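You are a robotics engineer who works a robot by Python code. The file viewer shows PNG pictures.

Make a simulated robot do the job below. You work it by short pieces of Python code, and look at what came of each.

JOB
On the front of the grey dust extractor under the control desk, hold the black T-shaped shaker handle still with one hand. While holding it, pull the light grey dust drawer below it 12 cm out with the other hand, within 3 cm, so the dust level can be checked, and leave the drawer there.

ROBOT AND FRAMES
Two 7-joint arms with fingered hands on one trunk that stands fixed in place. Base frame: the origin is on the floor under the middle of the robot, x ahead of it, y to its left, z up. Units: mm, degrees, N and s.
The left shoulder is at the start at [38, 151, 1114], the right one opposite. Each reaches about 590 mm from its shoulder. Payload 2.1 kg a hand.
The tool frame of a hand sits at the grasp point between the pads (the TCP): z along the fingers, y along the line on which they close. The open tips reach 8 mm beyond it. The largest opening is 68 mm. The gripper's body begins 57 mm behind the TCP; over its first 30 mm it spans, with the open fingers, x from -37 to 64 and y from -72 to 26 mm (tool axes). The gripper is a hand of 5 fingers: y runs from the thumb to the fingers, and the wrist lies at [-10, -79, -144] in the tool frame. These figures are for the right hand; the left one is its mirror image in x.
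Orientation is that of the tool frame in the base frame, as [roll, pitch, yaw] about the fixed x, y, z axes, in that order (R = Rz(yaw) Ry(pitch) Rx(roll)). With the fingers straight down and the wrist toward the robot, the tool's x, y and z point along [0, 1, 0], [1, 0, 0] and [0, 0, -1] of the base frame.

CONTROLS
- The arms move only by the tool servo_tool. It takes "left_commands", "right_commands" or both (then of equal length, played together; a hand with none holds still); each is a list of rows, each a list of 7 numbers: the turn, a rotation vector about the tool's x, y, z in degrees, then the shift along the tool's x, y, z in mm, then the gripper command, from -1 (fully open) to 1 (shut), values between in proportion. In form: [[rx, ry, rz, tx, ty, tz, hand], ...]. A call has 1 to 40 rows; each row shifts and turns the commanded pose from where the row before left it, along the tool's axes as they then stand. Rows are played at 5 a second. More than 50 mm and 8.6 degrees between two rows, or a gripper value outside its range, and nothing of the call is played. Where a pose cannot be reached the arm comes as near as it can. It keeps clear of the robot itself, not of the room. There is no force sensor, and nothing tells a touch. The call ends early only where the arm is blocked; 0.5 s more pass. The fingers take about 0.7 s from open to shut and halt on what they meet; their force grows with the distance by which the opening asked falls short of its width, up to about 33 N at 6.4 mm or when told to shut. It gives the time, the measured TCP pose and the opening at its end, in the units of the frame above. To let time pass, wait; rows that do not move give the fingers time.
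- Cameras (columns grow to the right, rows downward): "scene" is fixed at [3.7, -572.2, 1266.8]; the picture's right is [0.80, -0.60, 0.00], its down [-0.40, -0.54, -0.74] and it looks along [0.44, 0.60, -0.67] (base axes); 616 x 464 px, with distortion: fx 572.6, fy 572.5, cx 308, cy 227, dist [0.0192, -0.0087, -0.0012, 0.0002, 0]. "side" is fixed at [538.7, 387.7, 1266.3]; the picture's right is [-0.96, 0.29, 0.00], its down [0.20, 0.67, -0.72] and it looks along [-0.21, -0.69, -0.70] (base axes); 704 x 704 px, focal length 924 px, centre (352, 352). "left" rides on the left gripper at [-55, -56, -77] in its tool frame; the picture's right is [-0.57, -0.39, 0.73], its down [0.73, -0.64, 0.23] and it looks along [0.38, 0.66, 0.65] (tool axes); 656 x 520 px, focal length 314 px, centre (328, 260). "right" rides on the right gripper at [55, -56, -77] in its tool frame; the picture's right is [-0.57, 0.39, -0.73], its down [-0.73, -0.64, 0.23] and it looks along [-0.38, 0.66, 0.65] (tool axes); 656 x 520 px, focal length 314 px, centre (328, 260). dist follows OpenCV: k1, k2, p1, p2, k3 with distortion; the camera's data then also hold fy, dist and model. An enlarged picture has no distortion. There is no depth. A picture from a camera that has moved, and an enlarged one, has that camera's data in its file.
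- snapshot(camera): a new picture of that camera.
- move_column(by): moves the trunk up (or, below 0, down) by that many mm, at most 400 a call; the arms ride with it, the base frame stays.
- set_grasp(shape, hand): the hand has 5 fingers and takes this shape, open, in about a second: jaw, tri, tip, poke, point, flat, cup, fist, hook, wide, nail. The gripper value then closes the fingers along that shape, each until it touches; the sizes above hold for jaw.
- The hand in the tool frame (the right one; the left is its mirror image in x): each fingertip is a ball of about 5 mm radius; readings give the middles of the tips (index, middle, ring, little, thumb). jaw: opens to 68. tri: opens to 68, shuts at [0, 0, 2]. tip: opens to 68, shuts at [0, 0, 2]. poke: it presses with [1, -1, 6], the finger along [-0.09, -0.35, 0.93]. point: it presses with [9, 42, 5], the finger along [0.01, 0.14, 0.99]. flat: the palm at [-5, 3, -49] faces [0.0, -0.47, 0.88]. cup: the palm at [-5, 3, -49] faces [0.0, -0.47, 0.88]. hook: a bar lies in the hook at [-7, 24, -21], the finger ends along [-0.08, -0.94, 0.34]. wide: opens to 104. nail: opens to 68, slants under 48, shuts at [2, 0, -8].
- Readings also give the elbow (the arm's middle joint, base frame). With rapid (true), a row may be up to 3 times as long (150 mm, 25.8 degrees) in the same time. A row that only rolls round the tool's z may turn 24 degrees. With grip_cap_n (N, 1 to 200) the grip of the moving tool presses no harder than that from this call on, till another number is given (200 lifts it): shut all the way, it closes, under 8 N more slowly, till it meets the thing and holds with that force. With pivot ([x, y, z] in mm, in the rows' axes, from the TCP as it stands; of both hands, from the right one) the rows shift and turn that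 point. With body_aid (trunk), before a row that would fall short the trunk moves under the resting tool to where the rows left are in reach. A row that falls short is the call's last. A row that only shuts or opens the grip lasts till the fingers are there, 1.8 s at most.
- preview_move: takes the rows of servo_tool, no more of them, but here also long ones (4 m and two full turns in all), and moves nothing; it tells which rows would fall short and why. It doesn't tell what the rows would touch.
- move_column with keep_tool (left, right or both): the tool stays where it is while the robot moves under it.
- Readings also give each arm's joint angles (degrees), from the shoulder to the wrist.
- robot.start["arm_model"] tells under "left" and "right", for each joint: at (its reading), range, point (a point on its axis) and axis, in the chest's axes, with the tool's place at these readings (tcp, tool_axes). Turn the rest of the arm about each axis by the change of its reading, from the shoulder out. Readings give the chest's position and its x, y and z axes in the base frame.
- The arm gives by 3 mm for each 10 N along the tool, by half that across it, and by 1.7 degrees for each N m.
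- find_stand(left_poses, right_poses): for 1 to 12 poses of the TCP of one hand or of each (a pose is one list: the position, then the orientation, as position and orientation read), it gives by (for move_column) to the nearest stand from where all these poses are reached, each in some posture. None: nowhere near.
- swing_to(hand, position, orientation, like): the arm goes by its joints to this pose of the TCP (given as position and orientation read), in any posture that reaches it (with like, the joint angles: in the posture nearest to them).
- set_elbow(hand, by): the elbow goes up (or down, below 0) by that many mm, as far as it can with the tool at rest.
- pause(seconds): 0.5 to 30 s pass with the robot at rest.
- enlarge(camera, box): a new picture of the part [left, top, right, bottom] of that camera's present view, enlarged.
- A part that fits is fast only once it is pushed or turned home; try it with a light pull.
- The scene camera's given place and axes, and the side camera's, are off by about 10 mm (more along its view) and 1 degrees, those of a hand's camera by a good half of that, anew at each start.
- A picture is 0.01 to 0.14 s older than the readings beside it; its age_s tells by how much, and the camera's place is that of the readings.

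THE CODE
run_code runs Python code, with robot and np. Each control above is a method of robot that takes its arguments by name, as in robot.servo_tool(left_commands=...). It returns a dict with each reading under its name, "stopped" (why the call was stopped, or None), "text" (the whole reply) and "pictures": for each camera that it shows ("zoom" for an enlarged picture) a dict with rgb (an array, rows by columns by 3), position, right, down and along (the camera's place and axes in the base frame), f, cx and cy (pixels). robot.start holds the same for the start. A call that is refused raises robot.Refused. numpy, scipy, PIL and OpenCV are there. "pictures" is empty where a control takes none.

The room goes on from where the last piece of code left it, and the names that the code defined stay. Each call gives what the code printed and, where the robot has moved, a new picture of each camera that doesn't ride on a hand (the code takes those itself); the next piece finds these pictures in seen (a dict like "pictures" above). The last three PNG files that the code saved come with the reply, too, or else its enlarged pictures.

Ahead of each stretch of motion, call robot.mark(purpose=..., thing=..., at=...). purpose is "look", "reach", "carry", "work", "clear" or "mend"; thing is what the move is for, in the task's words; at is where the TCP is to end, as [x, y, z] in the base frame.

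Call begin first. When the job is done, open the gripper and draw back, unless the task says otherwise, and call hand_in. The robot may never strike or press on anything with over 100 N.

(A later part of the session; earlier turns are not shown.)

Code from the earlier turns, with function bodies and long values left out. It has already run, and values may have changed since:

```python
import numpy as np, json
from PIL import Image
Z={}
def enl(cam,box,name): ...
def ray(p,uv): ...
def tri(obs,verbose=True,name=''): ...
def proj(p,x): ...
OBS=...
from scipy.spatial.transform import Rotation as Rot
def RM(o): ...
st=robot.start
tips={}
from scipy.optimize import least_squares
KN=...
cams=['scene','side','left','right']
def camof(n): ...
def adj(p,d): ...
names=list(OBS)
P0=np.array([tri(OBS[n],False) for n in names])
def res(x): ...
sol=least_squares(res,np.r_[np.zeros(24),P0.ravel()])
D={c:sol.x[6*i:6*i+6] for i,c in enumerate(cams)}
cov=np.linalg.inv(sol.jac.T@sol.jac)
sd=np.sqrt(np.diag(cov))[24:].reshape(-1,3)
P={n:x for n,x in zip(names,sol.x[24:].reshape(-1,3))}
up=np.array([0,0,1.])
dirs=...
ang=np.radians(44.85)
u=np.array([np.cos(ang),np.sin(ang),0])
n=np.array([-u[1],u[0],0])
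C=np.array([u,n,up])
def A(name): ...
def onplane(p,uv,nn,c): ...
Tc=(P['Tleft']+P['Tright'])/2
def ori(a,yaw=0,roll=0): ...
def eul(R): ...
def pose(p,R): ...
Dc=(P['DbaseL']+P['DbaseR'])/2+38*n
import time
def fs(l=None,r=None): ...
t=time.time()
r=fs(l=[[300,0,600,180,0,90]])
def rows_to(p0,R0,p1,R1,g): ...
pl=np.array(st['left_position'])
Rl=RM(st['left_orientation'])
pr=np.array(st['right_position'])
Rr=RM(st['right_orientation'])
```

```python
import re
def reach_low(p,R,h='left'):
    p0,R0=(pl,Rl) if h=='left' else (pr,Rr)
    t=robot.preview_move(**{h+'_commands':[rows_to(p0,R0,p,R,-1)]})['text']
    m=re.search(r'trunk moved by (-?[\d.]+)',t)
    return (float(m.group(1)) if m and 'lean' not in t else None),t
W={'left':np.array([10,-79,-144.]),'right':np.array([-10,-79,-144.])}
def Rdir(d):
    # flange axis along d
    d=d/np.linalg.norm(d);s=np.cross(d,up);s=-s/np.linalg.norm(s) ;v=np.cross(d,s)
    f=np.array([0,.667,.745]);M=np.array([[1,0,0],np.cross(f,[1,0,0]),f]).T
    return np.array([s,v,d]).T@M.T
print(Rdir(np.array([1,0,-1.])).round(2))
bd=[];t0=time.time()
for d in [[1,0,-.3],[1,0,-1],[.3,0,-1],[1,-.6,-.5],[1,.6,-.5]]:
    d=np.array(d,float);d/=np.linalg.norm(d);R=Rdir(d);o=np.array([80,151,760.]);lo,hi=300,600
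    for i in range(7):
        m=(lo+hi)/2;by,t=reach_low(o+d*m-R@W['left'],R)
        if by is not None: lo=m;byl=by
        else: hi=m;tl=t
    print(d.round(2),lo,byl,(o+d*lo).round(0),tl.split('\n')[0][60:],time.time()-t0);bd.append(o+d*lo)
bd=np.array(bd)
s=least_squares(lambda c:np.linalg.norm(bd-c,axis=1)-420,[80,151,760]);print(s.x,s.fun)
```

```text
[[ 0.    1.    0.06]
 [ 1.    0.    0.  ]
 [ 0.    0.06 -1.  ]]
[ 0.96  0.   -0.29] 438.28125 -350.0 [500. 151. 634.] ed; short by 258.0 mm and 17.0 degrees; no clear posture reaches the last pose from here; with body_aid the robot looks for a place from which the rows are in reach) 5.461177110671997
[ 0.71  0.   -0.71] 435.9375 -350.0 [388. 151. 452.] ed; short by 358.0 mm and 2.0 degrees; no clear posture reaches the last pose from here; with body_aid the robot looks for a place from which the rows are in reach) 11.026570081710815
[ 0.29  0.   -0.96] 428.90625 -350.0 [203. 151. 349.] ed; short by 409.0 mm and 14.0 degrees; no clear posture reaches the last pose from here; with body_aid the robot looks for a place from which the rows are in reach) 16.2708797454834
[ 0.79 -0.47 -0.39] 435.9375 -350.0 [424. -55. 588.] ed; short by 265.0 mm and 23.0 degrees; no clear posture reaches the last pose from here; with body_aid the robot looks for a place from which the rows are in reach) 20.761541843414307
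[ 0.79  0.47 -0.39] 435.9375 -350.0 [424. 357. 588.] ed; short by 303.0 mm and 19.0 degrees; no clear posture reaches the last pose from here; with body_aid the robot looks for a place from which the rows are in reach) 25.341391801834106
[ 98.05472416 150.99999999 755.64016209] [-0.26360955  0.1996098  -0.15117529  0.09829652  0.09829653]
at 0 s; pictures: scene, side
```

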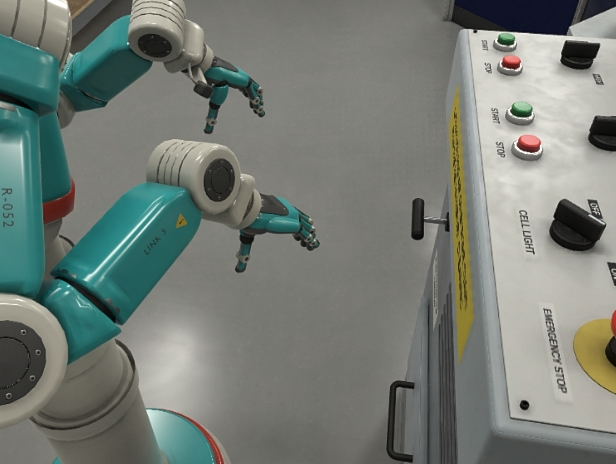

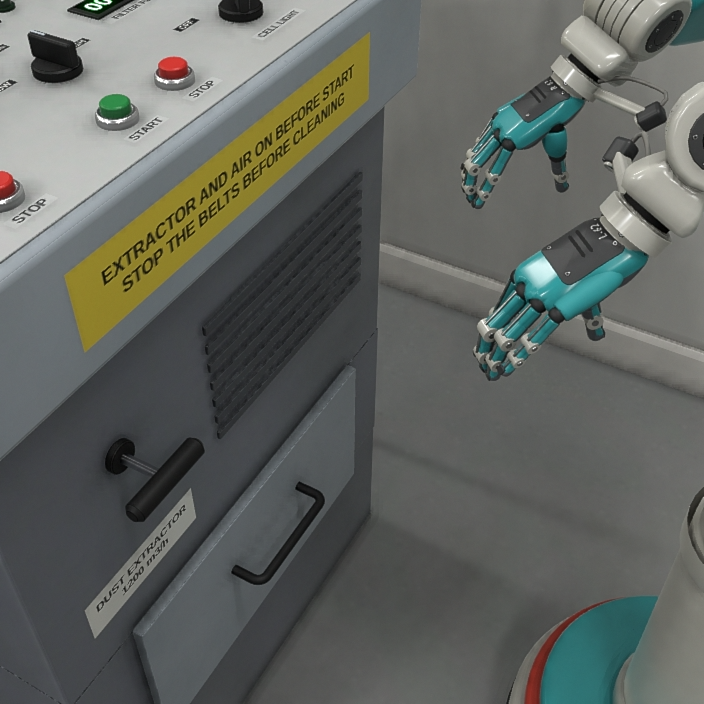

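```python
robot.mark(purpose="reach",thing="black T-shaped shaker handle",at=[550,-124,658])
r=robot.move_column(by=-350)
print(r['text']);cur=r
```

```text
t: 4.8
left_position: [299.1, 2.6, 520.4]
left_orientation: [-179.7, 0.0, 90.1]
left_opening: 67.5
left_shape: jaw
left_fingertips: [[-3.8, 37.4, 2.9], [7.0, 38.4, 3.5], [17.9, 38.8, 0.2], [28.3, 37.3, -11.2], [0.0, -39.3, 1.5]]
left_joint angles: [24.5, 4.7, -51.5, 134.9, -22.9, -109.1, 40.3]
left_elbow: [133.1, 149.1, 542.7]
right_position: [201.3, -203.3, 444.7]
right_orientation: [-165.8, -0.1, 90.1]
right_opening: 67.6
right_shape: jaw
right_fingertips: [[4.2, 38.7, 1.8], [-6.2, 39.6, 3.4], [-18.4, 39.0, 0.4], [-28.4, 37.5, -12.2], [-0.1, -38.7, 0.9]]
right_joint angles: [-33.2, 33.4, 9.6, 143.8, 18.7, -67.4, 23.0]
right_elbow: [-34.8, -274.1, 633.3]
trunk travel left (down, up): [-5.0, 899.0]
chest position: [76.9, -0.7, 766.8]
chest axes: [[0.9421, 0.0004, -0.3355], [0.0, 1.0, 0.0012], [0.3355, -0.0012, 0.942]]
the right hand was carried 20.0 mm aside
at 5 s; pictures: scene, side
```

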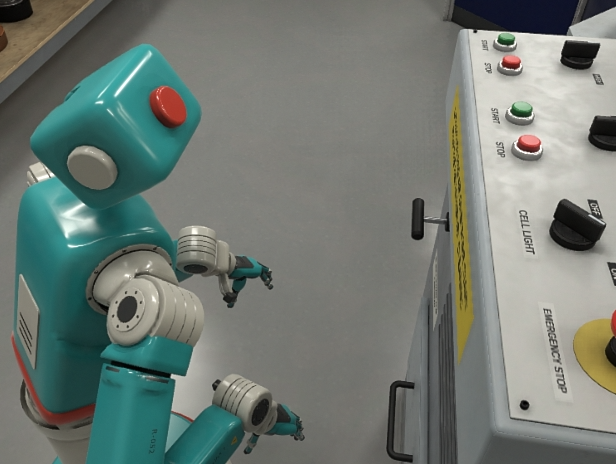

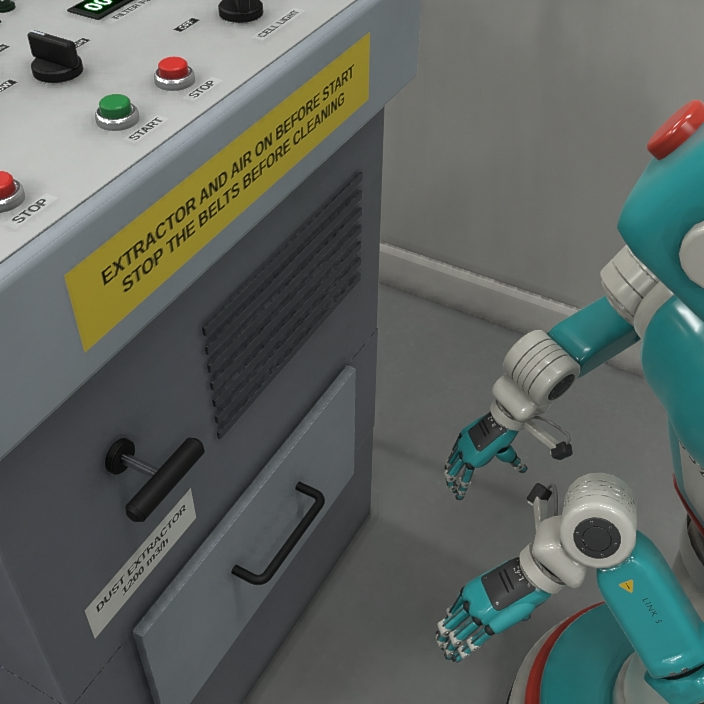

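```python
from scipy.spatial.transform import Slerp
def state(r,h): return np.array(r[h+'_position']),RM(r[h+'_orientation'])
def path(p0,R0,p1,R1,g0,g1,N,ctrl=None,ease=True):
    sl=Slerp([0,1],Rot.from_matrix([R0,R1]));out=[]
    for i in range(1,N+1):
        t=i/N;s=(0.5*t+0.5*(3*t*t-2*t**3)) if ease else t
        p=(1-s)*p0+s*p1 if ctrl is None else (1-s)**2*p0+2*s*(1-s)*ctrl+s*s*p1
        out.append((p,sl(min(s,1)).as_matrix(),g0+(g1-g0)*s))
    return out
def torows(p0,R0,wps):
    rows=[]
    for p,R,g in wps:
        rows.append(rows_to(p0,R0,p,R,float(g)));p0,R0=p,R
    return rows
def stats(rows):
    a=np.array(rows);return np.linalg.norm(a[:,:3],axis=1).max().round(1),np.linalg.norm(a[:,3:6],axis=1).max().round(1)
pl,Rl=state(cur,'left');pr,Rr=state(cur,'right')
Dc=C.T@np.array([121.5,-473,347.])
for aL in [15,20,30]:
    RL=ori(aL);gL=Tc+3*RL[:,2]-3*u
    w=path(pl,Rl,gL-55*RL[:,2],RL,-1,-.6,14)+path(gL-55*RL[:,2],RL,gL,RL,-.6,-.6,4)
    rows=torows(pl,Rl,w);print('L',aL,stats(rows),robot.preview_move(left_commands=rows)['text'])
for aR in [50,55,60]:
    RR=ori(aR);gR=Dc+5*RR[:,2]
    w=path(pr,Rr,gR-55*RR[:,2],RR,-1,-.2,14)+path(gR-55*RR[:,2],RR,gR,RR,-.2,-.2,4)+path(gR,RR,gR+125*n,RR,1,1,10)+path(gR+125*n,RR,gR+125*n-60*RR[:,2],RR,-.2,-.2,4)
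    rows=torows(pr,Rr,w);print('R',aR,stats(rows),robot.preview_move(right_commands=rows)['text'])
for c in ['left','right']:
    p=robot.snapshot(camera=c)['pictures'][c];Z[c+'1']=p
    Image.fromarray(p['rgb']).save(f'{c}1.png')
```

```text
L 15 (np.float64(7.7), np.float64(24.7)) every row is in reach
left fingertips at the last pose, as now bent (base frame): [[554.0, -139.0, 694.0], [563.0, -132.0, 695.0], [569.0, -122.0, 696.0], [567.0, -106.0, 697.0], [543.0, -121.0, 620.0]]
L 20 (np.float64(7.3), np.float64(25.0)) every row is in reach
left fingertips at the last pose, as now bent (base frame): [[557.0, -141.0, 692.0], [565.0, -134.0, 693.0], [571.0, -124.0, 694.0], [570.0, -108.0, 696.0], [541.0, -118.0, 620.0]]
L 30 (np.float64(6.6), np.float64(25.6)) every row is in reach
left fingertips at the last pose, as now bent (base frame): [[561.0, -145.0, 689.0], [569.0, -138.0, 690.0], [575.0, -128.0, 691.0], [574.0, -113.0, 695.0], [536.0, -114.0, 623.0]]
R 50 (np.float64(6.2), np.float64(18.3)) every row is in reach
right fingertips at the last pose, as now bent (base frame): [[330.0, -154.0, 412.0], [323.0, -163.0, 412.0], [314.0, -169.0, 414.0], [300.0, -170.0, 422.0], [285.0, -115.0, 364.0]]
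R 55 (np.float64(5.9), np.float64(18.5)) every row is in reach
right fingertips at the last pose, as now bent (base frame): [[334.0, -159.0, 412.0], [327.0, -167.0, 412.0], [318.0, -174.0, 415.0], [305.0, -175.0, 423.0], [286.0, -116.0, 369.0]]
R 60 (np.float64(5.6), np.float64(18.7)) every row is in reach
right fingertips at the last pose, as now bent (base frame): [[338.0, -163.0, 412.0], [331.0, -172.0, 412.0], [322.0, -178.0, 414.0], [310.0, -180.0, 424.0], [288.0, -118.0, 375.0]]
at 5 s; pictures: scene, side, left1.png, right1.png
```

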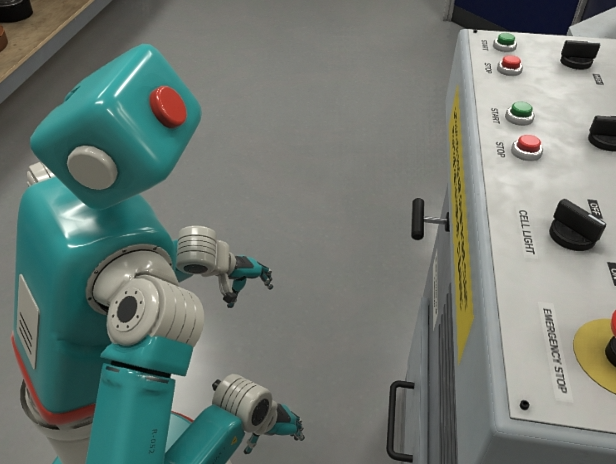

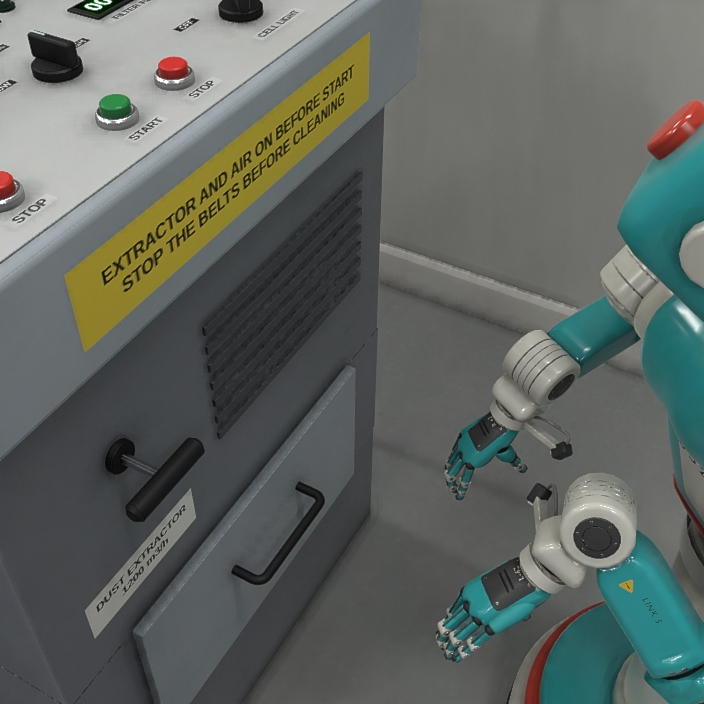

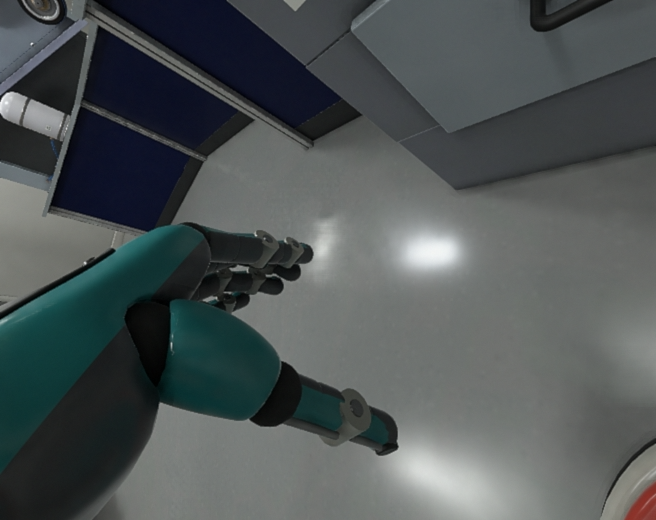

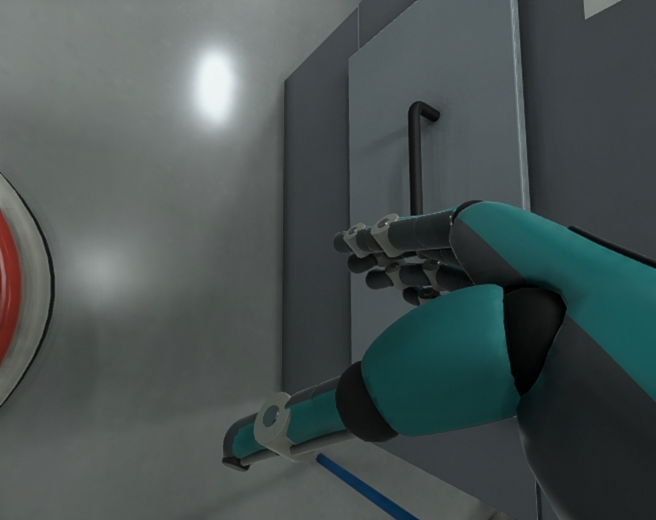

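```python
RL=ori(20);gL=Tc+3*RL[:,2]-3*u
preL=gL-50*RL[:,2]
w=path(pl,Rl,preL,RL,-1,-.6,14,ctrl=preL-90*RL[:,2]-30*up)
rows=torows(pl,Rl,w);print(stats(rows))
pv=robot.preview_move(left_commands=rows)['text'];print(pv)
if pv.startswith('every row'):
    robot.mark(purpose="reach",thing="black T-shaped shaker handle",at=[float(v) for v in gL])
    cur=robot.servo_tool(left_commands=rows);print(cur['text'],cur['stopped'],preL,eul(RL))
    p=robot.snapshot(camera='left')['pictures']['left'];Z['left2']=p
    Image.fromarray(p['rgb']).save('left2.png')
    for k in ['Tbase','Tleft','Tright','labelLT','labelRT','labelRB']: print(k,proj(A('left2'),P[k]).round(1))
```

```text
(np.float64(7.3), np.float64(29.0))
every row is in reach
left fingertips at the last pose, as now bent (base frame): [[523.0, -108.0, 710.0], [532.0, -101.0, 710.0], [538.0, -91.0, 711.0], [536.0, -75.0, 713.0], [507.0, -85.0, 637.0]]
t: 8.5
left_position: [514.1, -92.9, 673.2]
left_orientation: [109.9, -0.3, 45.0]
left_opening: 54.3
left_shape: jaw
left_fingertips: [[-3.8, 32.3, 3.2], [7.4, 32.1, 3.0], [17.7, 32.2, 0.3], [28.7, 30.0, -9.4], [0.8, -32.0, 1.5]]
left_joint angles: [61.8, 6.9, -45.0, 81.7, -0.9, -0.3, 34.8]
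left_elbow: [256.9, 159.1, 612.7]
right_position: [201.4, -203.4, 444.2]
right_orientation: [-165.7, -0.1, 90.1]
right_opening: 67.6
right_shape: jaw
right_fingertips: [[4.2, 38.7, 1.8], [-6.2, 39.6, 3.4], [-18.4, 39.0, 0.4], [-28.4, 37.5, -12.2], [-0.1, -38.7, 0.9]]
right_joint angles: [-33.5, 33.4, 9.8, 144.1, 18.7, -67.3, 23.0]
right_elbow: [-35.9, -276.3, 633.2]
left joints allow a turn about the tool's z of: [290.0, -190.0]
trunk travel left (down, up): [-5.0, 899.0]
chest position: [78.0, -1.3, 765.7]
chest axes: [[0.9413, 0.0004, -0.3376], [0.0, 1.0, 0.0012], [0.3376, -0.0011, 0.9413]] None [516.99077129 -94.51018747 673.6494568 ] [ 1.10000000e+02 -1.27222187e-14  4.48500000e+01]
Tbase [432.5 325.4]
Tleft [348.  396.6]
Tright [476.4 274.5]
labelLT [527.  624.1]
labelRT [913.4 476. ]
labelRB [1166.6  654.2]
at 9 s; pictures: scene, side, left2.png
```

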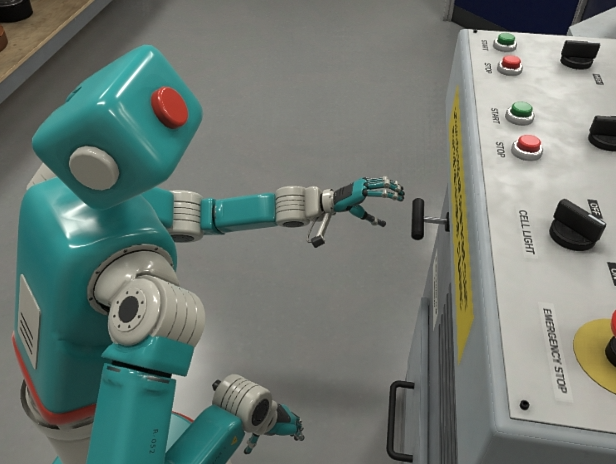

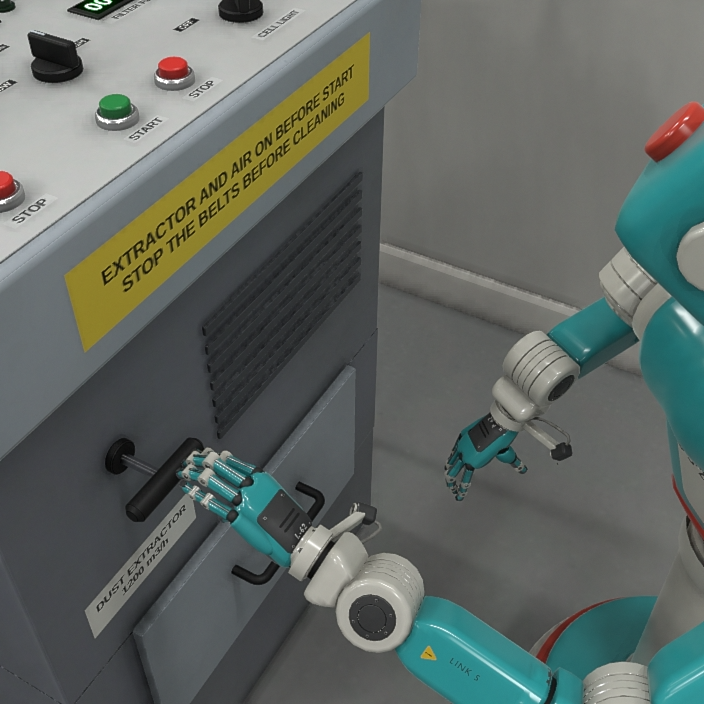

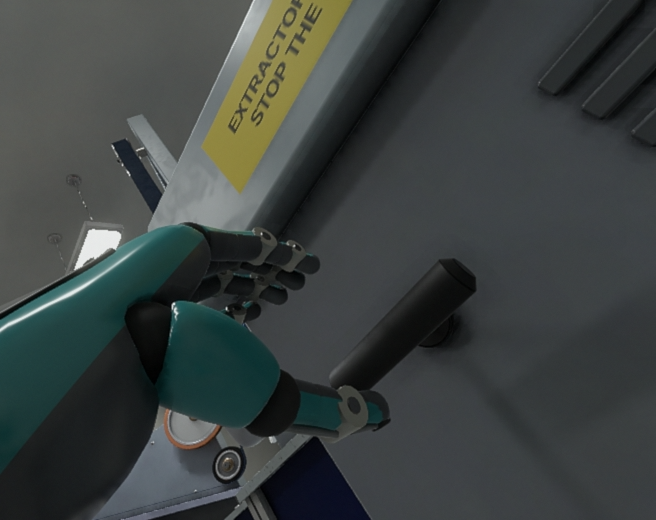

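```python
enl('left',[290,220,500,440],'left2T')
enl('side',[100,410,260,570],'side2T')
enl('scene',[340,160,460,250],'scene2T')
R=RM(cur['left_orientation']);p=np.array(cur['left_position'])
tips2=np.array([p+R@np.array(t) for t in cur['left_fingertips']])
for nm in ['left2T','side2T','scene2T']:
    print(nm,[proj(A(nm),t).round(0) for t in tips2],[proj(Z[nm],t).round(0) for t in tips2])
print([proj(Z['left2T'],P[k]).round(0) for k in ['Tleft','Tright']])
```

```text
left2T (520, 656, 3) {'position': array([412.2, -66.4, 647.8]), 'right': array([-0.0084, -0.7878, -0.6159]), 'down': array([ 0.5182,  0.5233, -0.6765]), 'along': array([ 0.8552, -0.3248,  0.4039]), 'f': 741.9, 'cx': 169.6, 'cy': 94.5, 'age_s': 0.106}
side2T (704, 704, 3) {'position': array([ 538.7,  387.7, 1266.3]), 'right': array([-0.9563,  0.2923,  0.    ]), 'down': array([ 0.2038,  0.6667, -0.7169]), 'along': array([-0.2096, -0.6856, -0.6972]), 'f': 4064.3, 'cx': 1108.8, 'cy': -255.2, 'age_s': 0.078}
scene2T (462, 616, 3) {'position': array([   3.7, -572.2, 1266.8]), 'right': array([ 0.8011, -0.5985,  0.    ]), 'down': array([-0.4003, -0.5358, -0.7434]), 'along': array([ 0.4449,  0.5956, -0.6688]), 'f': 2940.3, 'cx': -163.9, 'cy': 343.8, 'age_s': 0.108}
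left2T [array([138., 107.]), array([104., 151.]), array([ 63., 186.]), array([ -8., 228.]), array([293., 471.])] [array([148.,  89.]), array([113., 135.]), array([ 70., 173.]), array([ -3., 216.]), array([320., 467.])]
side2T [array([432., 192.]), array([396., 234.]), array([372., 275.]), array([379., 335.]), array([549., 462.])] [array([404., 142.]), array([369., 185.]), array([346., 226.]), array([354., 285.]), array([530., 410.])]
scene2T [array([311., 194.]), array([311., 171.]), array([305., 147.]), array([275., 119.]), array([217., 321.])] [array([285., 219.]), array([286., 196.]), array([279., 171.]), array([248., 143.]), array([192., 348.])]
[array([230., 412.]), array([548., 109.])]
at 9 s; pictures: left2T.png, side2T.png, scene2T.png
```

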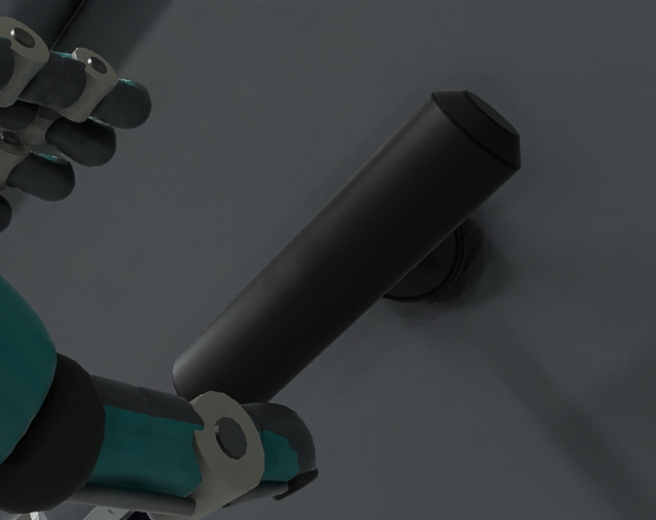

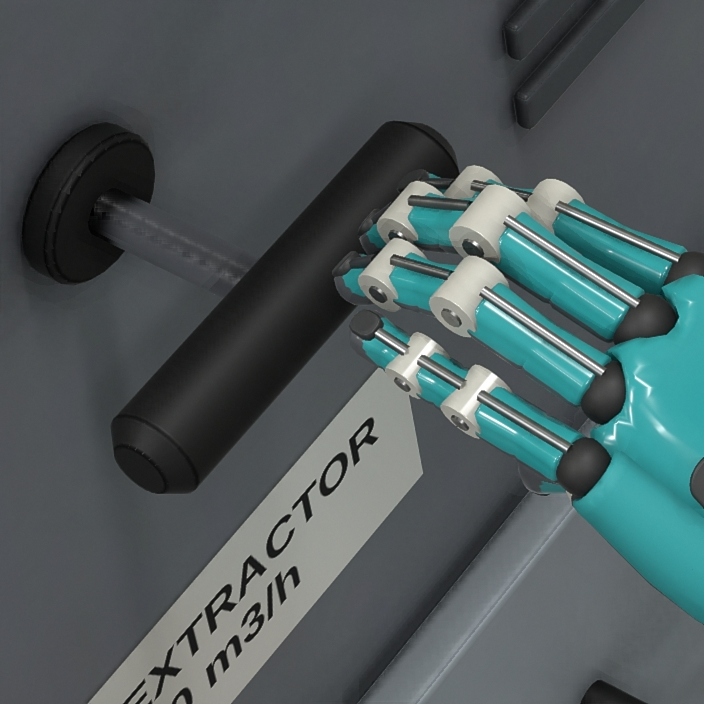

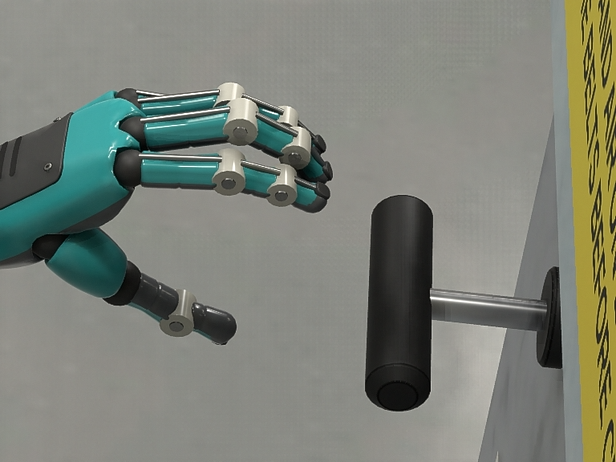

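```python
OBS['Tright'].append(('left2T',(493,117)))
OBS['drLB'].append(('left1',(448,133)));OBS['drLB'].append(('right1',(349,59)))
OBS['floorL']+= [('left1',(456,189)),('right1',(284,82))]
OBS['seamL'].append(('left1',(306,66)))
OBS['labelLB'].append(('left1',(295,11)))
OBS['labelRB'].append(('right1',(585,19)))
OBS['DbaseL'].append(('right1',(436,116)))
KN+=[(tips2[0],'left2T',(127,104)),(tips2[1],'left2T',(94,143)),(tips2[2],'left2T',(53,178)),
(tips2[0],'scene2T',(312,198)),(tips2[4],'scene2T',(221,327)),(tips2[2],'side2T',(357,280)),(tips2[3],'side2T',(372,342)),(tips2[4],'side2T',(548,469))]
def fit():
    global names,D,P,sol
    names=list(OBS);P0=np.array([P[k] if k in P else tri(OBS[k],False) for k in names])
    sol=least_squares(res,np.r_[np.concatenate([D[c] for c in cams]),P0.ravel()],loss='soft_l1',f_scale=2)
    D={c:sol.x[6*i:6*i+6] for i,c in enumerate(cams)}
    print(sol.cost,len(sol.fun),np.abs(sol.fun).max());print({c:v.round(2) for c,v in D.items()})
    P={k:x for k,x in zip(names,sol.x[24:].reshape(-1,3))}
    for k in names:print(k,P[k].round(1),(C@P[k]).round(1))
fit()
print([(pn,(proj(A(pn),X)-uv).round(0)) for X,pn,uv in KN])
print([(pn,(proj(A(pn),P['Tright'])-uv).round(0)) for pn,uv in OBS['Tright']])
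```

```text
27.486122092272524 210 2.0649902041778123
{'scene': array([ -1.55,   3.46, -15.7 ,  -0.36,  -0.52,  -0.69]), 'side': array([-0.92, -6.49, -1.47,  0.52, -0.4 , -1.45]), 'left': array([ 4.74, -2.32, -8.48, -0.  , -0.27, -0.66]), 'right': array([ 1.01,  1.31,  6.22,  0.39,  0.34, -0.43])}
Tbase [ 580.5 -155.6  658.8] [ 301.8 -519.7  658.8]
Tright [ 518.1 -154.8  659. ] [ 258.1 -475.2  659. ]
Tleft [580.7 -92.1 659.4] [ 346.7 -474.8  659.4]
DbaseL [ 495.5 -226.6  349.9] [ 191.5 -510.2  349.9]
DbaseR [ 396.7 -325.6  350.1] [  51.6 -510.6  350.1]
DcornL [ 469.5 -200.4  348.7] [ 191.6 -473.2  348.7]
DcornR [ 369.8 -299.4  349.9] [  51.  -473.   349.9]
labelLT [ 642.  -104.4  522.8] [ 381.5 -526.7  522.8]
labelLB [ 641.7 -104.   473.4] [ 381.5 -526.3  473.4]
labelRT [ 528.8 -217.3  523.5] [ 221.7 -527.   523.5]
labelRB [ 528.9 -216.9  474. ] [ 222.  -526.8  474. ]
drLT [ 601.9 -123.2  426.7] [ 339.9 -511.8  426.7]
drLB [ 600.8 -122.2  213.4] [ 339.7 -510.3  213.4]
drRT [ 293.  -431.8  427.9] [ -96.8 -512.8  427.9]
drRB [ 291.  -432.8  212.8] [ -98.9 -512.   212.8]
seamL [674.6 -70.4 420.4] [ 428.6 -525.6  420.4]
seamL2 [681.8 -69.2 206.2] [ 434.5 -529.9  206.2]
floorL [ 6.739e+02 -7.120e+01  4.000e-01] [ 4.276e+02 -5.257e+02  4.000e-01]
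floorR [ 238.  -506.3    0. ] [-188.4 -526.8    0. ]
yelRT [ 290.3 -416.1  888.1] [ -87.6 -499.8  888.1]
yelRB [ 289.9 -415.8  820. ] [ -87.8 -499.2  820. ]
[('sideLH', array([2., 2.])), ('sideLH', array([-5.,  6.])), ('sideLH', array([ 1., -2.])), ('sideRH', array([-1.,  0.])), ('sideRH', array([-6., -1.])), ('sceneRH', array([-3., -4.])), ('sceneRH', array([ 6., -2.])), ('sceneRH', array([ 5., -2.])), ('sceneRH', array([3., 1.])), ('sceneRH', array([0., 1.])), ('sceneLH', array([-3.,  1.])), ('sceneLH', array([-2.,  5.])), ('left2T', array([ 0., -3.])), ('left2T', array([0., 1.])), ('left2T', array([1., 1.])), ('scene2T', array([-0., -1.])), ('scene2T', array([-3., -4.])), ('side2T', array([11., -0.])), ('side2T', array([ 3., -2.])), ('side2T', array([-2., -2.]))]
[('sideT', array([-0., -2.])), ('sceneT', array([0., 0.])), ('rightT', array([-2., -1.])), ('leftT', array([-5.,  1.])), ('left2T', array([ 1., -0.]))]
at 9 s; pictures: none, as the robot has not moved
```

```python
Tc=(P['Tleft']+P['Tright'])/2
gL=Tc+3*RL[:,2]-2*u
pl,Rl=state(cur,'left')
w=path(pl,Rl,gL,RL,-.6,-.5,5)
w+=[(gL,RL,-.3),(gL,RL,0.1),(gL,RL,.5),(gL,RL,1),(gL,RL,1)]
rows=torows(pl,Rl,w);print(stats(rows),gL)
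robot.mark(purpose="reach",thing="black T-shaped shaker handle",at=[float(v) for v in gL])
cur=robot.servo_tool(left_commands=rows);print(cur['text'],cur['stopped'])
enl('left',[250,200,550,480],'left3T')
enl('side',[80,400,240,560],'side3T')
enl('scene',[380,170,480,270],'scene3T')
```

```text
(np.float64(0.1), np.float64(12.8)) [ 549.97350261 -126.88204271  658.18608958]
t: 12.0
left_position: [553.7, -127.3, 657.1]
left_orientation: [109.9, -0.1, 44.5]
left_opening: 12.7
left_shape: jaw
left_fingertips: [[-3.9, 9.3, 1.7], [8.2, 9.5, 1.1], [17.9, 9.9, 0.0], [26.9, 13.0, -8.1], [-0.6, -9.4, 1.5]]
left_joint angles: [71.3, -6.5, -44.1, 50.4, -1.7, 15.1, 32.9]
left_elbow: [274.1, 107.4, 642.2]
right_position: [201.9, -203.3, 444.7]
right_orientation: [-165.7, -0.1, 90.0]
right_opening: 67.6
right_shape: jaw
right_fingertips: [[4.2, 38.7, 1.8], [-6.2, 39.6, 3.4], [-18.4, 39.0, 0.4], [-28.4, 37.5, -12.2], [-0.1, -38.7, 0.9]]
right_joint angles: [-33.7, 33.3, 9.8, 144.3, 18.5, -67.4, 23.1]
right_elbow: [-34.8, -271.3, 631.3]
left joints allow a turn about the tool's z of: [40.0, -30.0]
trunk travel left (down, up): [-5.0, 899.0]
chest position: [79.5, -1.9, 765.7]
chest axes: [[0.9407, 0.0006, -0.3392], [0.0001, 1.0, 0.0022], [0.3392, -0.0021, 0.9407]] None
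left3T (520, 656, 3) {'position': array([ 450.6, -101.8,  633. ]), 'right': array([-0.0144, -0.7904, -0.6125]), 'down': array([ 0.5224,  0.5164, -0.6786]), 'along': array([ 0.8525, -0.3298,  0.4055]), 'f': 582.9, 'cx': 194.3, 'cy': 111.4, 'age_s': 0.079}
side3T (704, 704, 3) {'position': array([ 538.7,  387.7, 1266.3]), 'right': array([-0.9563,  0.2923,  0.    ]), 'down': array([ 0.2038,  0.6667, -0.7169]), 'along': array([-0.2096, -0.6856, -0.6972]), 'f': 4064.3, 'cx': 1196.8, 'cy': -211.2, 'age_s': 0.085}
scene3T (462, 616, 3) {'position': array([   3.7, -572.2, 1266.8]), 'right': array([ 0.8011, -0.5985,  0.    ]), 'down': array([-0.4003, -0.5358, -0.7434]), 'along': array([ 0.4449,  0.5956, -0.6688]), 'f': 2645.8, 'cx': -254.8, 'cy': 263.1, 'age_s': 0.081}
at 12 s; pictures: scene, side, left3T.png, side3T.png, scene3T.png
```

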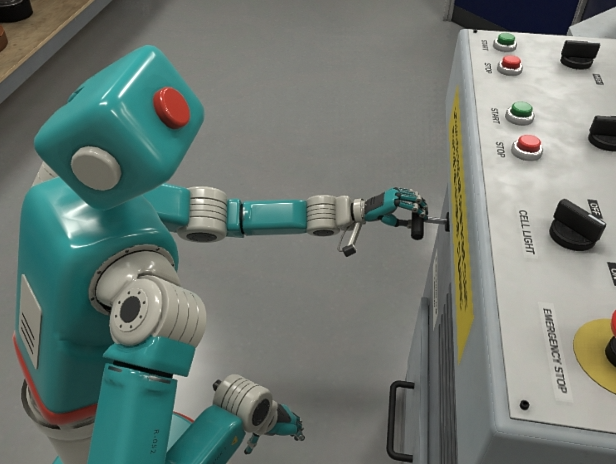

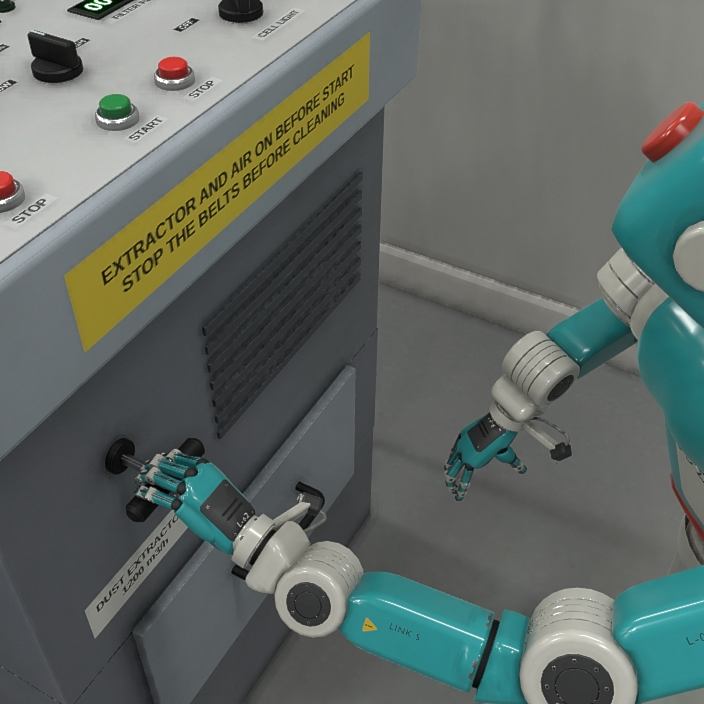

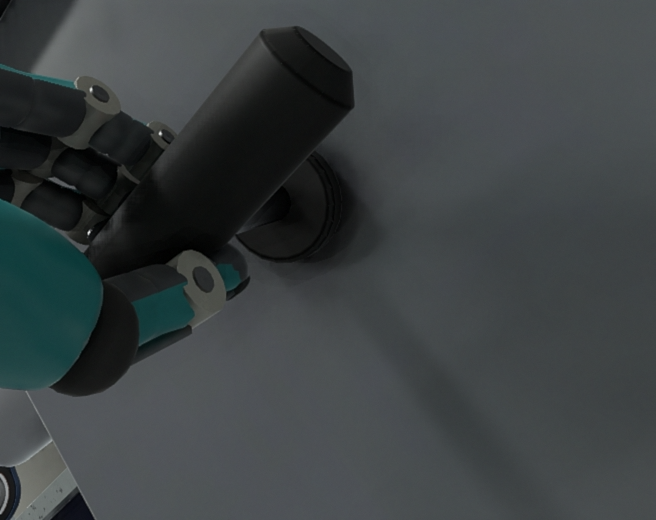

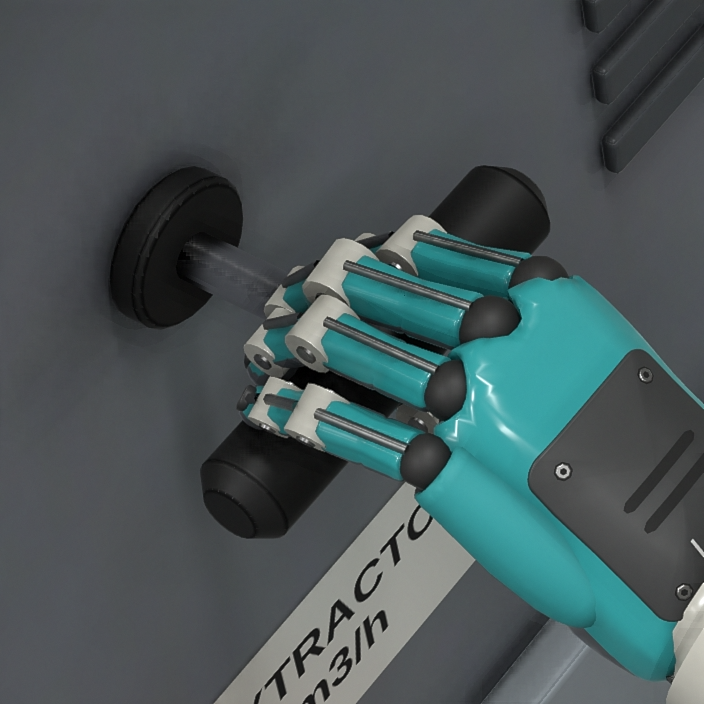

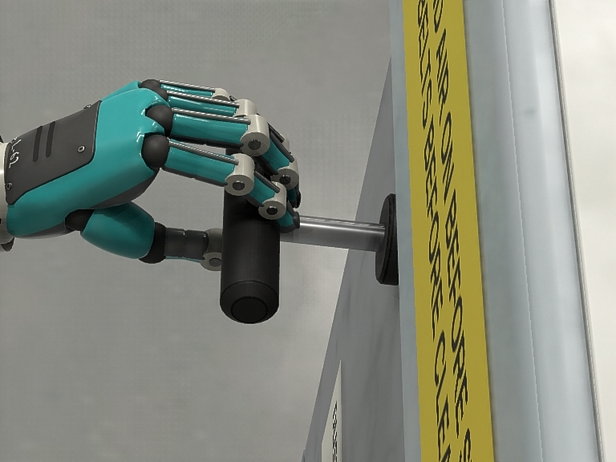

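```python
pr,Rr=state(cur,'right')
Dc=C.T@np.array([121.5,-473,349.5])
RR=ori(55);gR=Dc+3*RR[:,2]+4*u
preR=gR-50*RR[:,2]
w=path(pr,Rr,preR,RR,-1,-.2,13,ctrl=preR-70*RR[:,2])
rows=torows(pr,Rr,w);print(stats(rows))
pv=robot.preview_move(right_commands=rows)['text'];print(pv)
if pv.startswith('every row'):
    robot.mark(purpose="reach",thing="light grey dust drawer",at=[float(v) for v in gR])
    cur=robot.servo_tool(right_commands=rows);print(cur['text'],cur['stopped'],preR,eul(RR))
    p=robot.snapshot(camera='right')['pictures']['right'];Z['right4']=p
    Image.fromarray(p['rgb']).save('right4.png')
    for k in ['DbaseL','DbaseR','DcornL','DcornR','drRB']: print(k,proj(A('right4'),P[k]).round(1))
    enl('right',[130,200,430,500],'right4D')
    enl('scene',[330,364,460,464],'scene4D')
```

```text
(np.float64(6.3), np.float64(23.7))
every row is in reach
right fingertips at the last pose, as now bent (base frame): [[428.0, -247.0, 409.0], [421.0, -256.0, 408.0], [412.0, -263.0, 411.0], [399.0, -264.0, 420.0], [380.0, -205.0, 365.0]]
t: 15.1
left_position: [552.7, -129.0, 658.7]
left_orientation: [109.6, -0.2, 44.5]
left_opening: 12.2
left_shape: jaw
left_fingertips: [[-3.8, 8.0, 1.8], [5.6, 8.6, 0.6], [18.8, 10.1, -0.4], [27.8, 11.2, -7.7], [-0.6, -9.4, 1.5]]
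left_joint angles: [71.2, -6.6, -43.9, 50.5, -1.8, 15.4, 32.6]
left_elbow: [274.2, 105.4, 637.2]
right_position: [403.8, -227.4, 387.3]
right_orientation: [145.0, -0.2, 45.1]
right_opening: 42.4
right_shape: jaw
right_fingertips: [[4.8, 24.4, 3.1], [-7.3, 25.4, 3.8], [-17.5, 26.3, -0.4], [-28.3, 26.6, -8.0], [0.0, -25.8, 2.3]]
right_joint angles: [17.7, 10.6, -20.1, 78.6, -69.2, -59.8, 99.5]
right_elbow: [109.6, -182.7, 540.5]
right joints allow a turn about the tool's z of: [150.0, -320.0]
trunk travel left (down, up): [-5.0, 899.0]
chest position: [80.0, -1.4, 765.9]
chest axes: [[0.9405, 0.0005, -0.3397], [0.0, 1.0, 0.0016], [0.3397, -0.0015, 0.9405]] None [ 403.54638666 -227.71461757  388.00014608] [145.     0.    44.85]
DbaseL [150.6 193.6]
DbaseR [325.9 378.8]
DcornL [103. 216.]
DcornR [333.4 433.9]
drRB [293.3 561.9]
right4D (520, 656, 3) {'position': array([ 379.4, -124.6,  419.6]), 'right': array([-0.4728, -0.3303,  0.817 ]), 'down': array([-0.7948, -0.2405, -0.5571]), 'along': array([ 0.3805, -0.9128, -0.1488]), 'f': 544.1, 'cx': 411.2, 'cy': 104.0, 'age_s': 0.101}
scene4D (462, 616, 3) {'position': array([   3.7, -572.2, 1266.8]), 'right': array([ 0.8011, -0.5985,  0.    ]), 'down': array([-0.4003, -0.5358, -0.7434]), 'along': array([ 0.4449,  0.5956, -0.6688]), 'f': 2652.4, 'cx': -94.3, 'cy': -634.2, 'age_s': 0.106}
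at 15 s; pictures: scene, side, right4.png, right4D.png, scene4D.png
```

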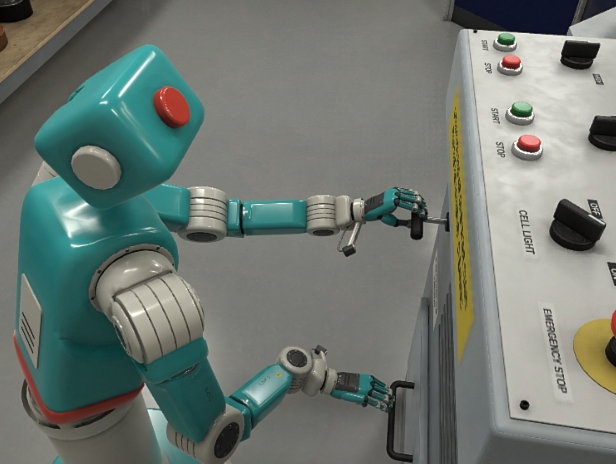

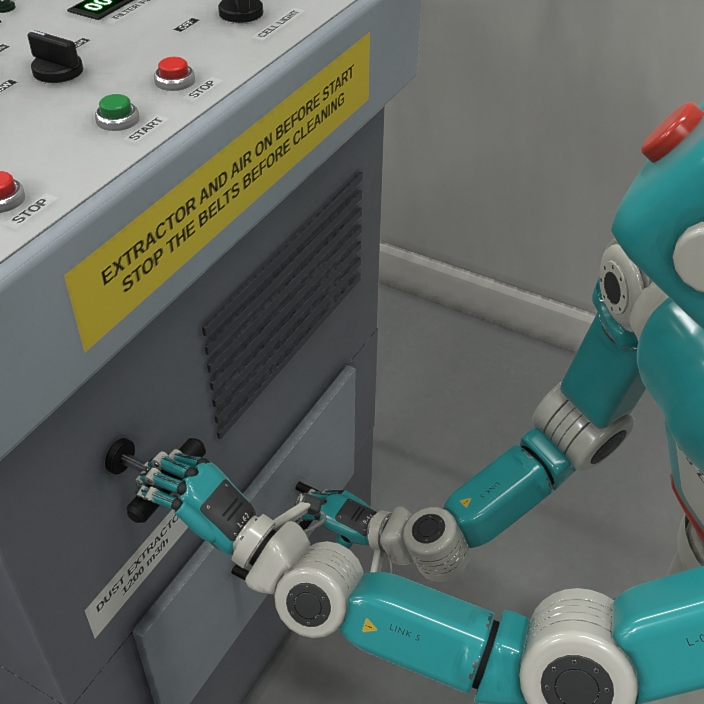

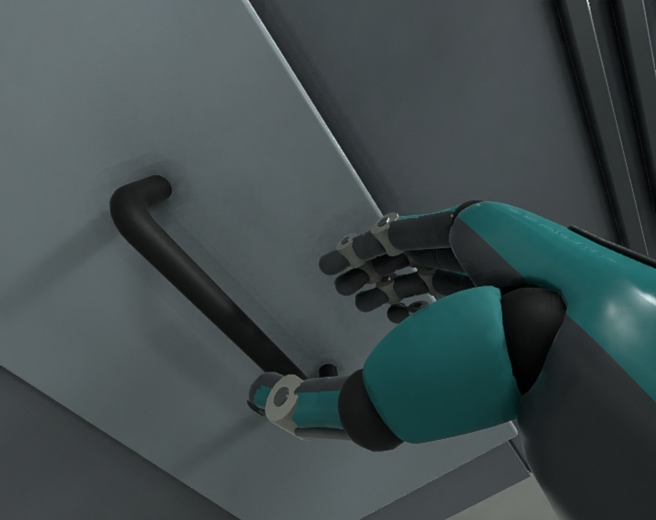

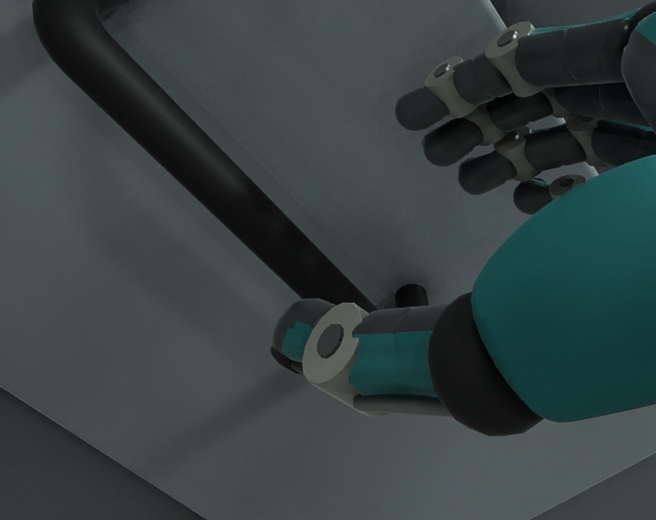

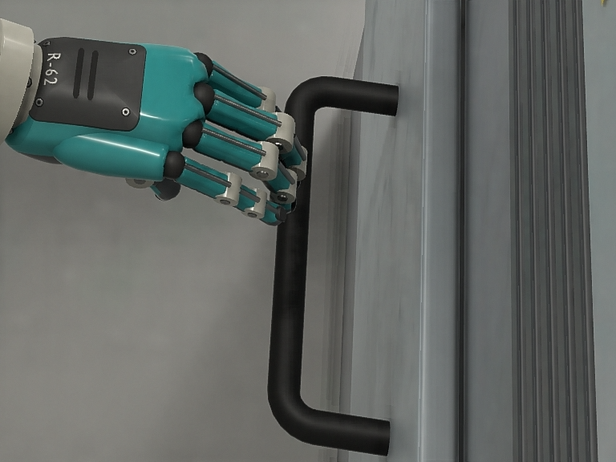

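```python
R=RM(cur['right_orientation']);p=np.array(cur['right_position'])
tips4=np.array([p+R@np.array(t) for t in cur['right_fingertips']])
OBS['DbaseL'].append(('right4',(160,187)));OBS['DbaseR'].append(('right4D',(411,296)))
KN+=[(tips4[0],'right4D',(414,111)),(tips4[1],'right4D',(442,147)),(tips4[2],'right4D',(477,176)),(tips4[3],'right4D',(531,197)),(tips4[4],'right4D',(302,329)),(tips4[4],'scene4D',(168,187))]
fit()
print([(pn,(proj(A(pn),X)-uv).round(0)) for X,pn,uv in KN[-6:]])
# bar centre line from the planes seen by three cameras
rowsA=[];rhs=[]
for nm,uv in [('sideD',(402,397)),('sceneD',(221.5,260)),('rightD',(262.5,255)),('right4D',(200,165)),('right1',(416,170))]:
    o,d=ray(A(nm),uv);m=np.cross(d,u);m/=np.linalg.norm(m);rowsA.append([m@n,m[2]]);rhs.append(m@o)
x,*_=np.linalg.lstsq(np.array(rowsA),np.array(rhs),rcond=None);print(x,np.array(rowsA)@x-rhs)
enl('side',[80,400,240,560],'side4T')
enl('scene',[380,170,480,270],'scene4T')
```

```text
39.812714535774845 226 2.4198518245680134
{'scene': array([ -2.69,   4.76, -17.01,  -0.27,  -0.42,  -0.82]), 'side': array([ 0.12, -4.7 , -1.41,  0.7 , -0.49, -1.32]), 'left': array([ 4.85, -2.3 , -9.51,  0.09, -0.32, -0.79]), 'right': array([-0.3 ,  4.77,  4.55,  0.68,  0.68, -0.42])}
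Tbase [ 580.7 -156.3  659.9] [ 301.5 -520.3  659.9]
Tright [ 518.5 -155.8  659.2] [ 257.7 -476.2  659.2]
Tleft [580.9 -92.6 660.3] [ 346.5 -475.4  660.3]
DbaseL [ 496.  -228.1  351.7] [ 190.8 -511.5  351.7]
DbaseR [ 397.8 -327.   351.5] [  51.4 -512.4  351.5]
DcornL [ 470.2 -201.7  350.2] [ 191.1 -474.6  350.2]
DcornR [ 370.4 -300.9  351.3] [  50.4 -474.5  351.3]
labelLT [ 642.3 -105.2  524.2] [ 381.2 -527.6  524.2]
labelLB [ 642.  -104.9  474.9] [ 381.2 -527.2  474.9]
labelRT [ 529.3 -218.4  524.5] [ 221.2 -528.1  524.5]
labelRB [ 529.2 -217.8  475.9] [ 221.6 -527.7  475.9]
drLT [ 602.4 -124.2  428.3] [ 339.5 -512.9  428.3]
drLB [ 601.9 -123.4  214.9] [ 339.7 -512.   214.9]
drRT [ 293.4 -433.7  428.8] [ -97.9 -514.4  428.8]
drRB [ 292.2 -433.8  215.8] [ -98.7 -513.6  215.8]
seamL [675.4 -71.2 421.7] [ 428.7 -526.8  421.7]
seamL2 [680.5 -70.7 212.1] [ 432.5 -530.1  212.1]
floorL [ 6.774e+02 -7.240e+01  4.000e-01] [ 4.292e+02 -5.291e+02  4.000e-01]
floorR [ 239.4 -509.4    1.3] [-189.6 -530.     1.3]
yelRT [ 289.6 -417.   888.7] [ -88.7 -499.9  888.7]
yelRB [ 288.9 -417.   821. ] [ -89.3 -499.4  821. ]
[('right4D', array([-6.,  0.])), ('right4D', array([-5.,  1.])), ('right4D', array([-1., -3.])), ('right4D', array([-5.,  2.])), ('right4D', array([5., 3.])), ('scene4D', array([3., 2.]))]
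[-474.6020177   350.91834442] [-1.40421213  0.55076319  0.66160249  0.03614043  0.22613663]
side4T (704, 704, 3) {'position': array([ 538.7,  387.7, 1266.3]), 'right': array([-0.9563,  0.2923,  0.    ]), 'down': array([ 0.2038,  0.6667, -0.7169]), 'along': array([-0.2096, -0.6856, -0.6972]), 'f': 4064.3, 'cx': 1196.8, 'cy': -211.2, 'age_s': 0.076}
scene4T (462, 616, 3) {'position': array([   3.7, -572.2, 1266.8]), 'right': array([ 0.8011, -0.5985,  0.    ]), 'down': array([-0.4003, -0.5358, -0.7434]), 'along': array([ 0.4449,  0.5956, -0.6688]), 'f': 2645.8, 'cx': -254.8, 'cy': 263.1, 'age_s': 0.106}
at 15 s; pictures: side4T.png, scene4T.png
```

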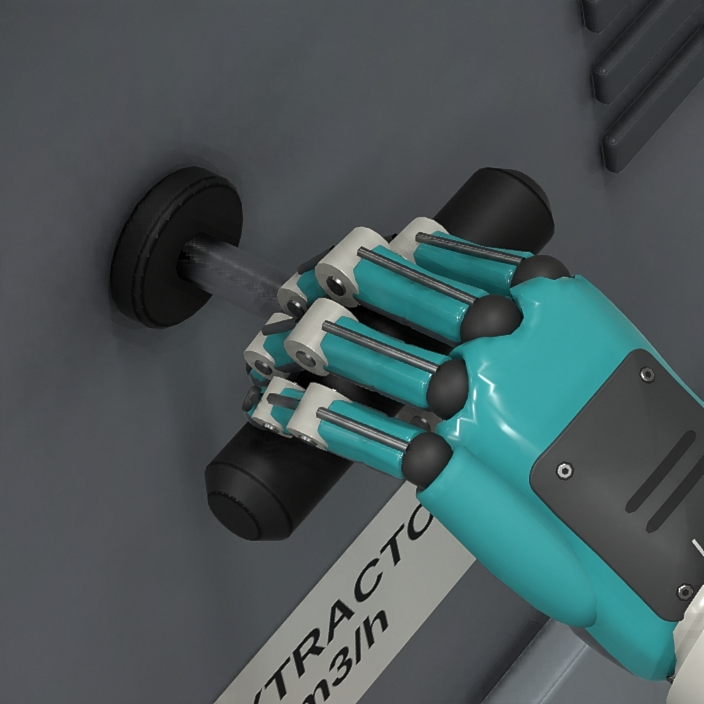

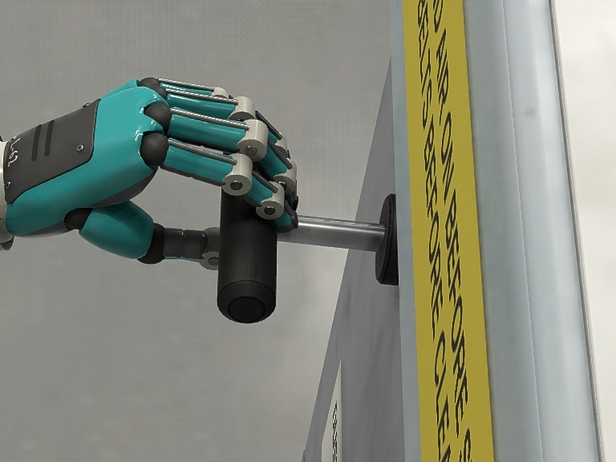

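```python
pr,Rr=state(cur,'right')
Dc=C.T@np.array([121.1,-474.6,351.0])
gR=Dc+3.5*RR[:,2]+4*u
w=path(pr,Rr,gR,RR,-.2,-.1,5)
w+=[(gR,RR,.2),(gR,RR,.6),(gR,RR,1),(gR,RR,1)]
rows=torows(pr,Rr,w);print(stats(rows),gR)
robot.mark(purpose="reach",thing="light grey dust drawer",at=[float(v) for v in gR])
cur=robot.servo_tool(right_commands=rows);print(cur['text'],cur['stopped'])
enl('right',[130,180,430,480],'right5D')
enl('scene',[330,364,460,464],'scene5D')
enl('scene',[380,170,480,270],'scene5T')
```

```text
(np.float64(0.1), np.float64(12.3)) [ 424.81929746 -249.66637792  348.13296784]
t: 18.6
left_position: [552.3, -128.9, 658.5]
left_orientation: [109.6, -0.2, 44.4]
left_opening: 11.9
left_shape: jaw
left_fingertips: [[-3.1, 8.7, 1.9], [8.1, 8.8, 1.3], [18.4, 8.8, -0.5], [27.8, 11.2, -7.7], [-0.6, -9.4, 1.5]]
left_joint angles: [70.2, -5.4, -44.0, 54.0, -1.8, 13.7, 32.8]
left_elbow: [275.0, 109.3, 638.1]
right_position: [424.0, -253.8, 342.0]
right_orientation: [145.4, 0.5, 44.9]
right_opening: 6.5
right_shape: jaw
right_fingertips: [[4.0, 4.5, -0.1], [-9.2, 2.6, 0.6], [-18.9, 6.0, -0.3], [-28.7, 10.7, -8.4], [1.7, -1.8, -0.3]]
right_joint angles: [30.1, 10.8, -24.2, 50.1, -74.5, -54.1, 118.4]
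right_elbow: [156.4, -179.7, 551.4]
right joints allow a turn about the tool's z of: [40.0, -190.0]
trunk travel left (down, up): [-5.0, 899.0]
chest position: [82.7, -3.3, 764.3]
chest axes: [[0.9388, 0.0014, -0.3446], [0.0, 1.0, 0.0042], [0.3446, -0.004, 0.9387]] None
right5D (520, 656, 3) {'position': array([ 399.7, -150.2,  373.8]), 'right': array([-0.4647, -0.3251,  0.8237]), 'down': array([-0.8024, -0.2388, -0.547 ]), 'along': array([ 0.3745, -0.915 , -0.15  ]), 'f': 544.1, 'cx': 411.2, 'cy': 138.7, 'age_s': 0.091}
scene5D (462, 616, 3) {'position': array([   3.7, -572.2, 1266.8]), 'right': array([ 0.8011, -0.5985,  0.    ]), 'down': array([-0.4003, -0.5358, -0.7434]), 'along': array([ 0.4449,  0.5956, -0.6688]), 'f': 2652.4, 'cx': -94.3, 'cy': -634.2, 'age_s': 0.096}
scene5T (462, 616, 3) {'position': array([   3.7, -572.2, 1266.8]), 'right': array([ 0.8011, -0.5985,  0.    ]), 'down': array([-0.4003, -0.5358, -0.7434]), 'along': array([ 0.4449,  0.5956, -0.6688]), 'f': 2645.8, 'cx': -254.8, 'cy': 263.1, 'age_s': 0.096}
at 19 s; pictures: scene, side, right5D.png, scene5D.png, scene5T.png
```

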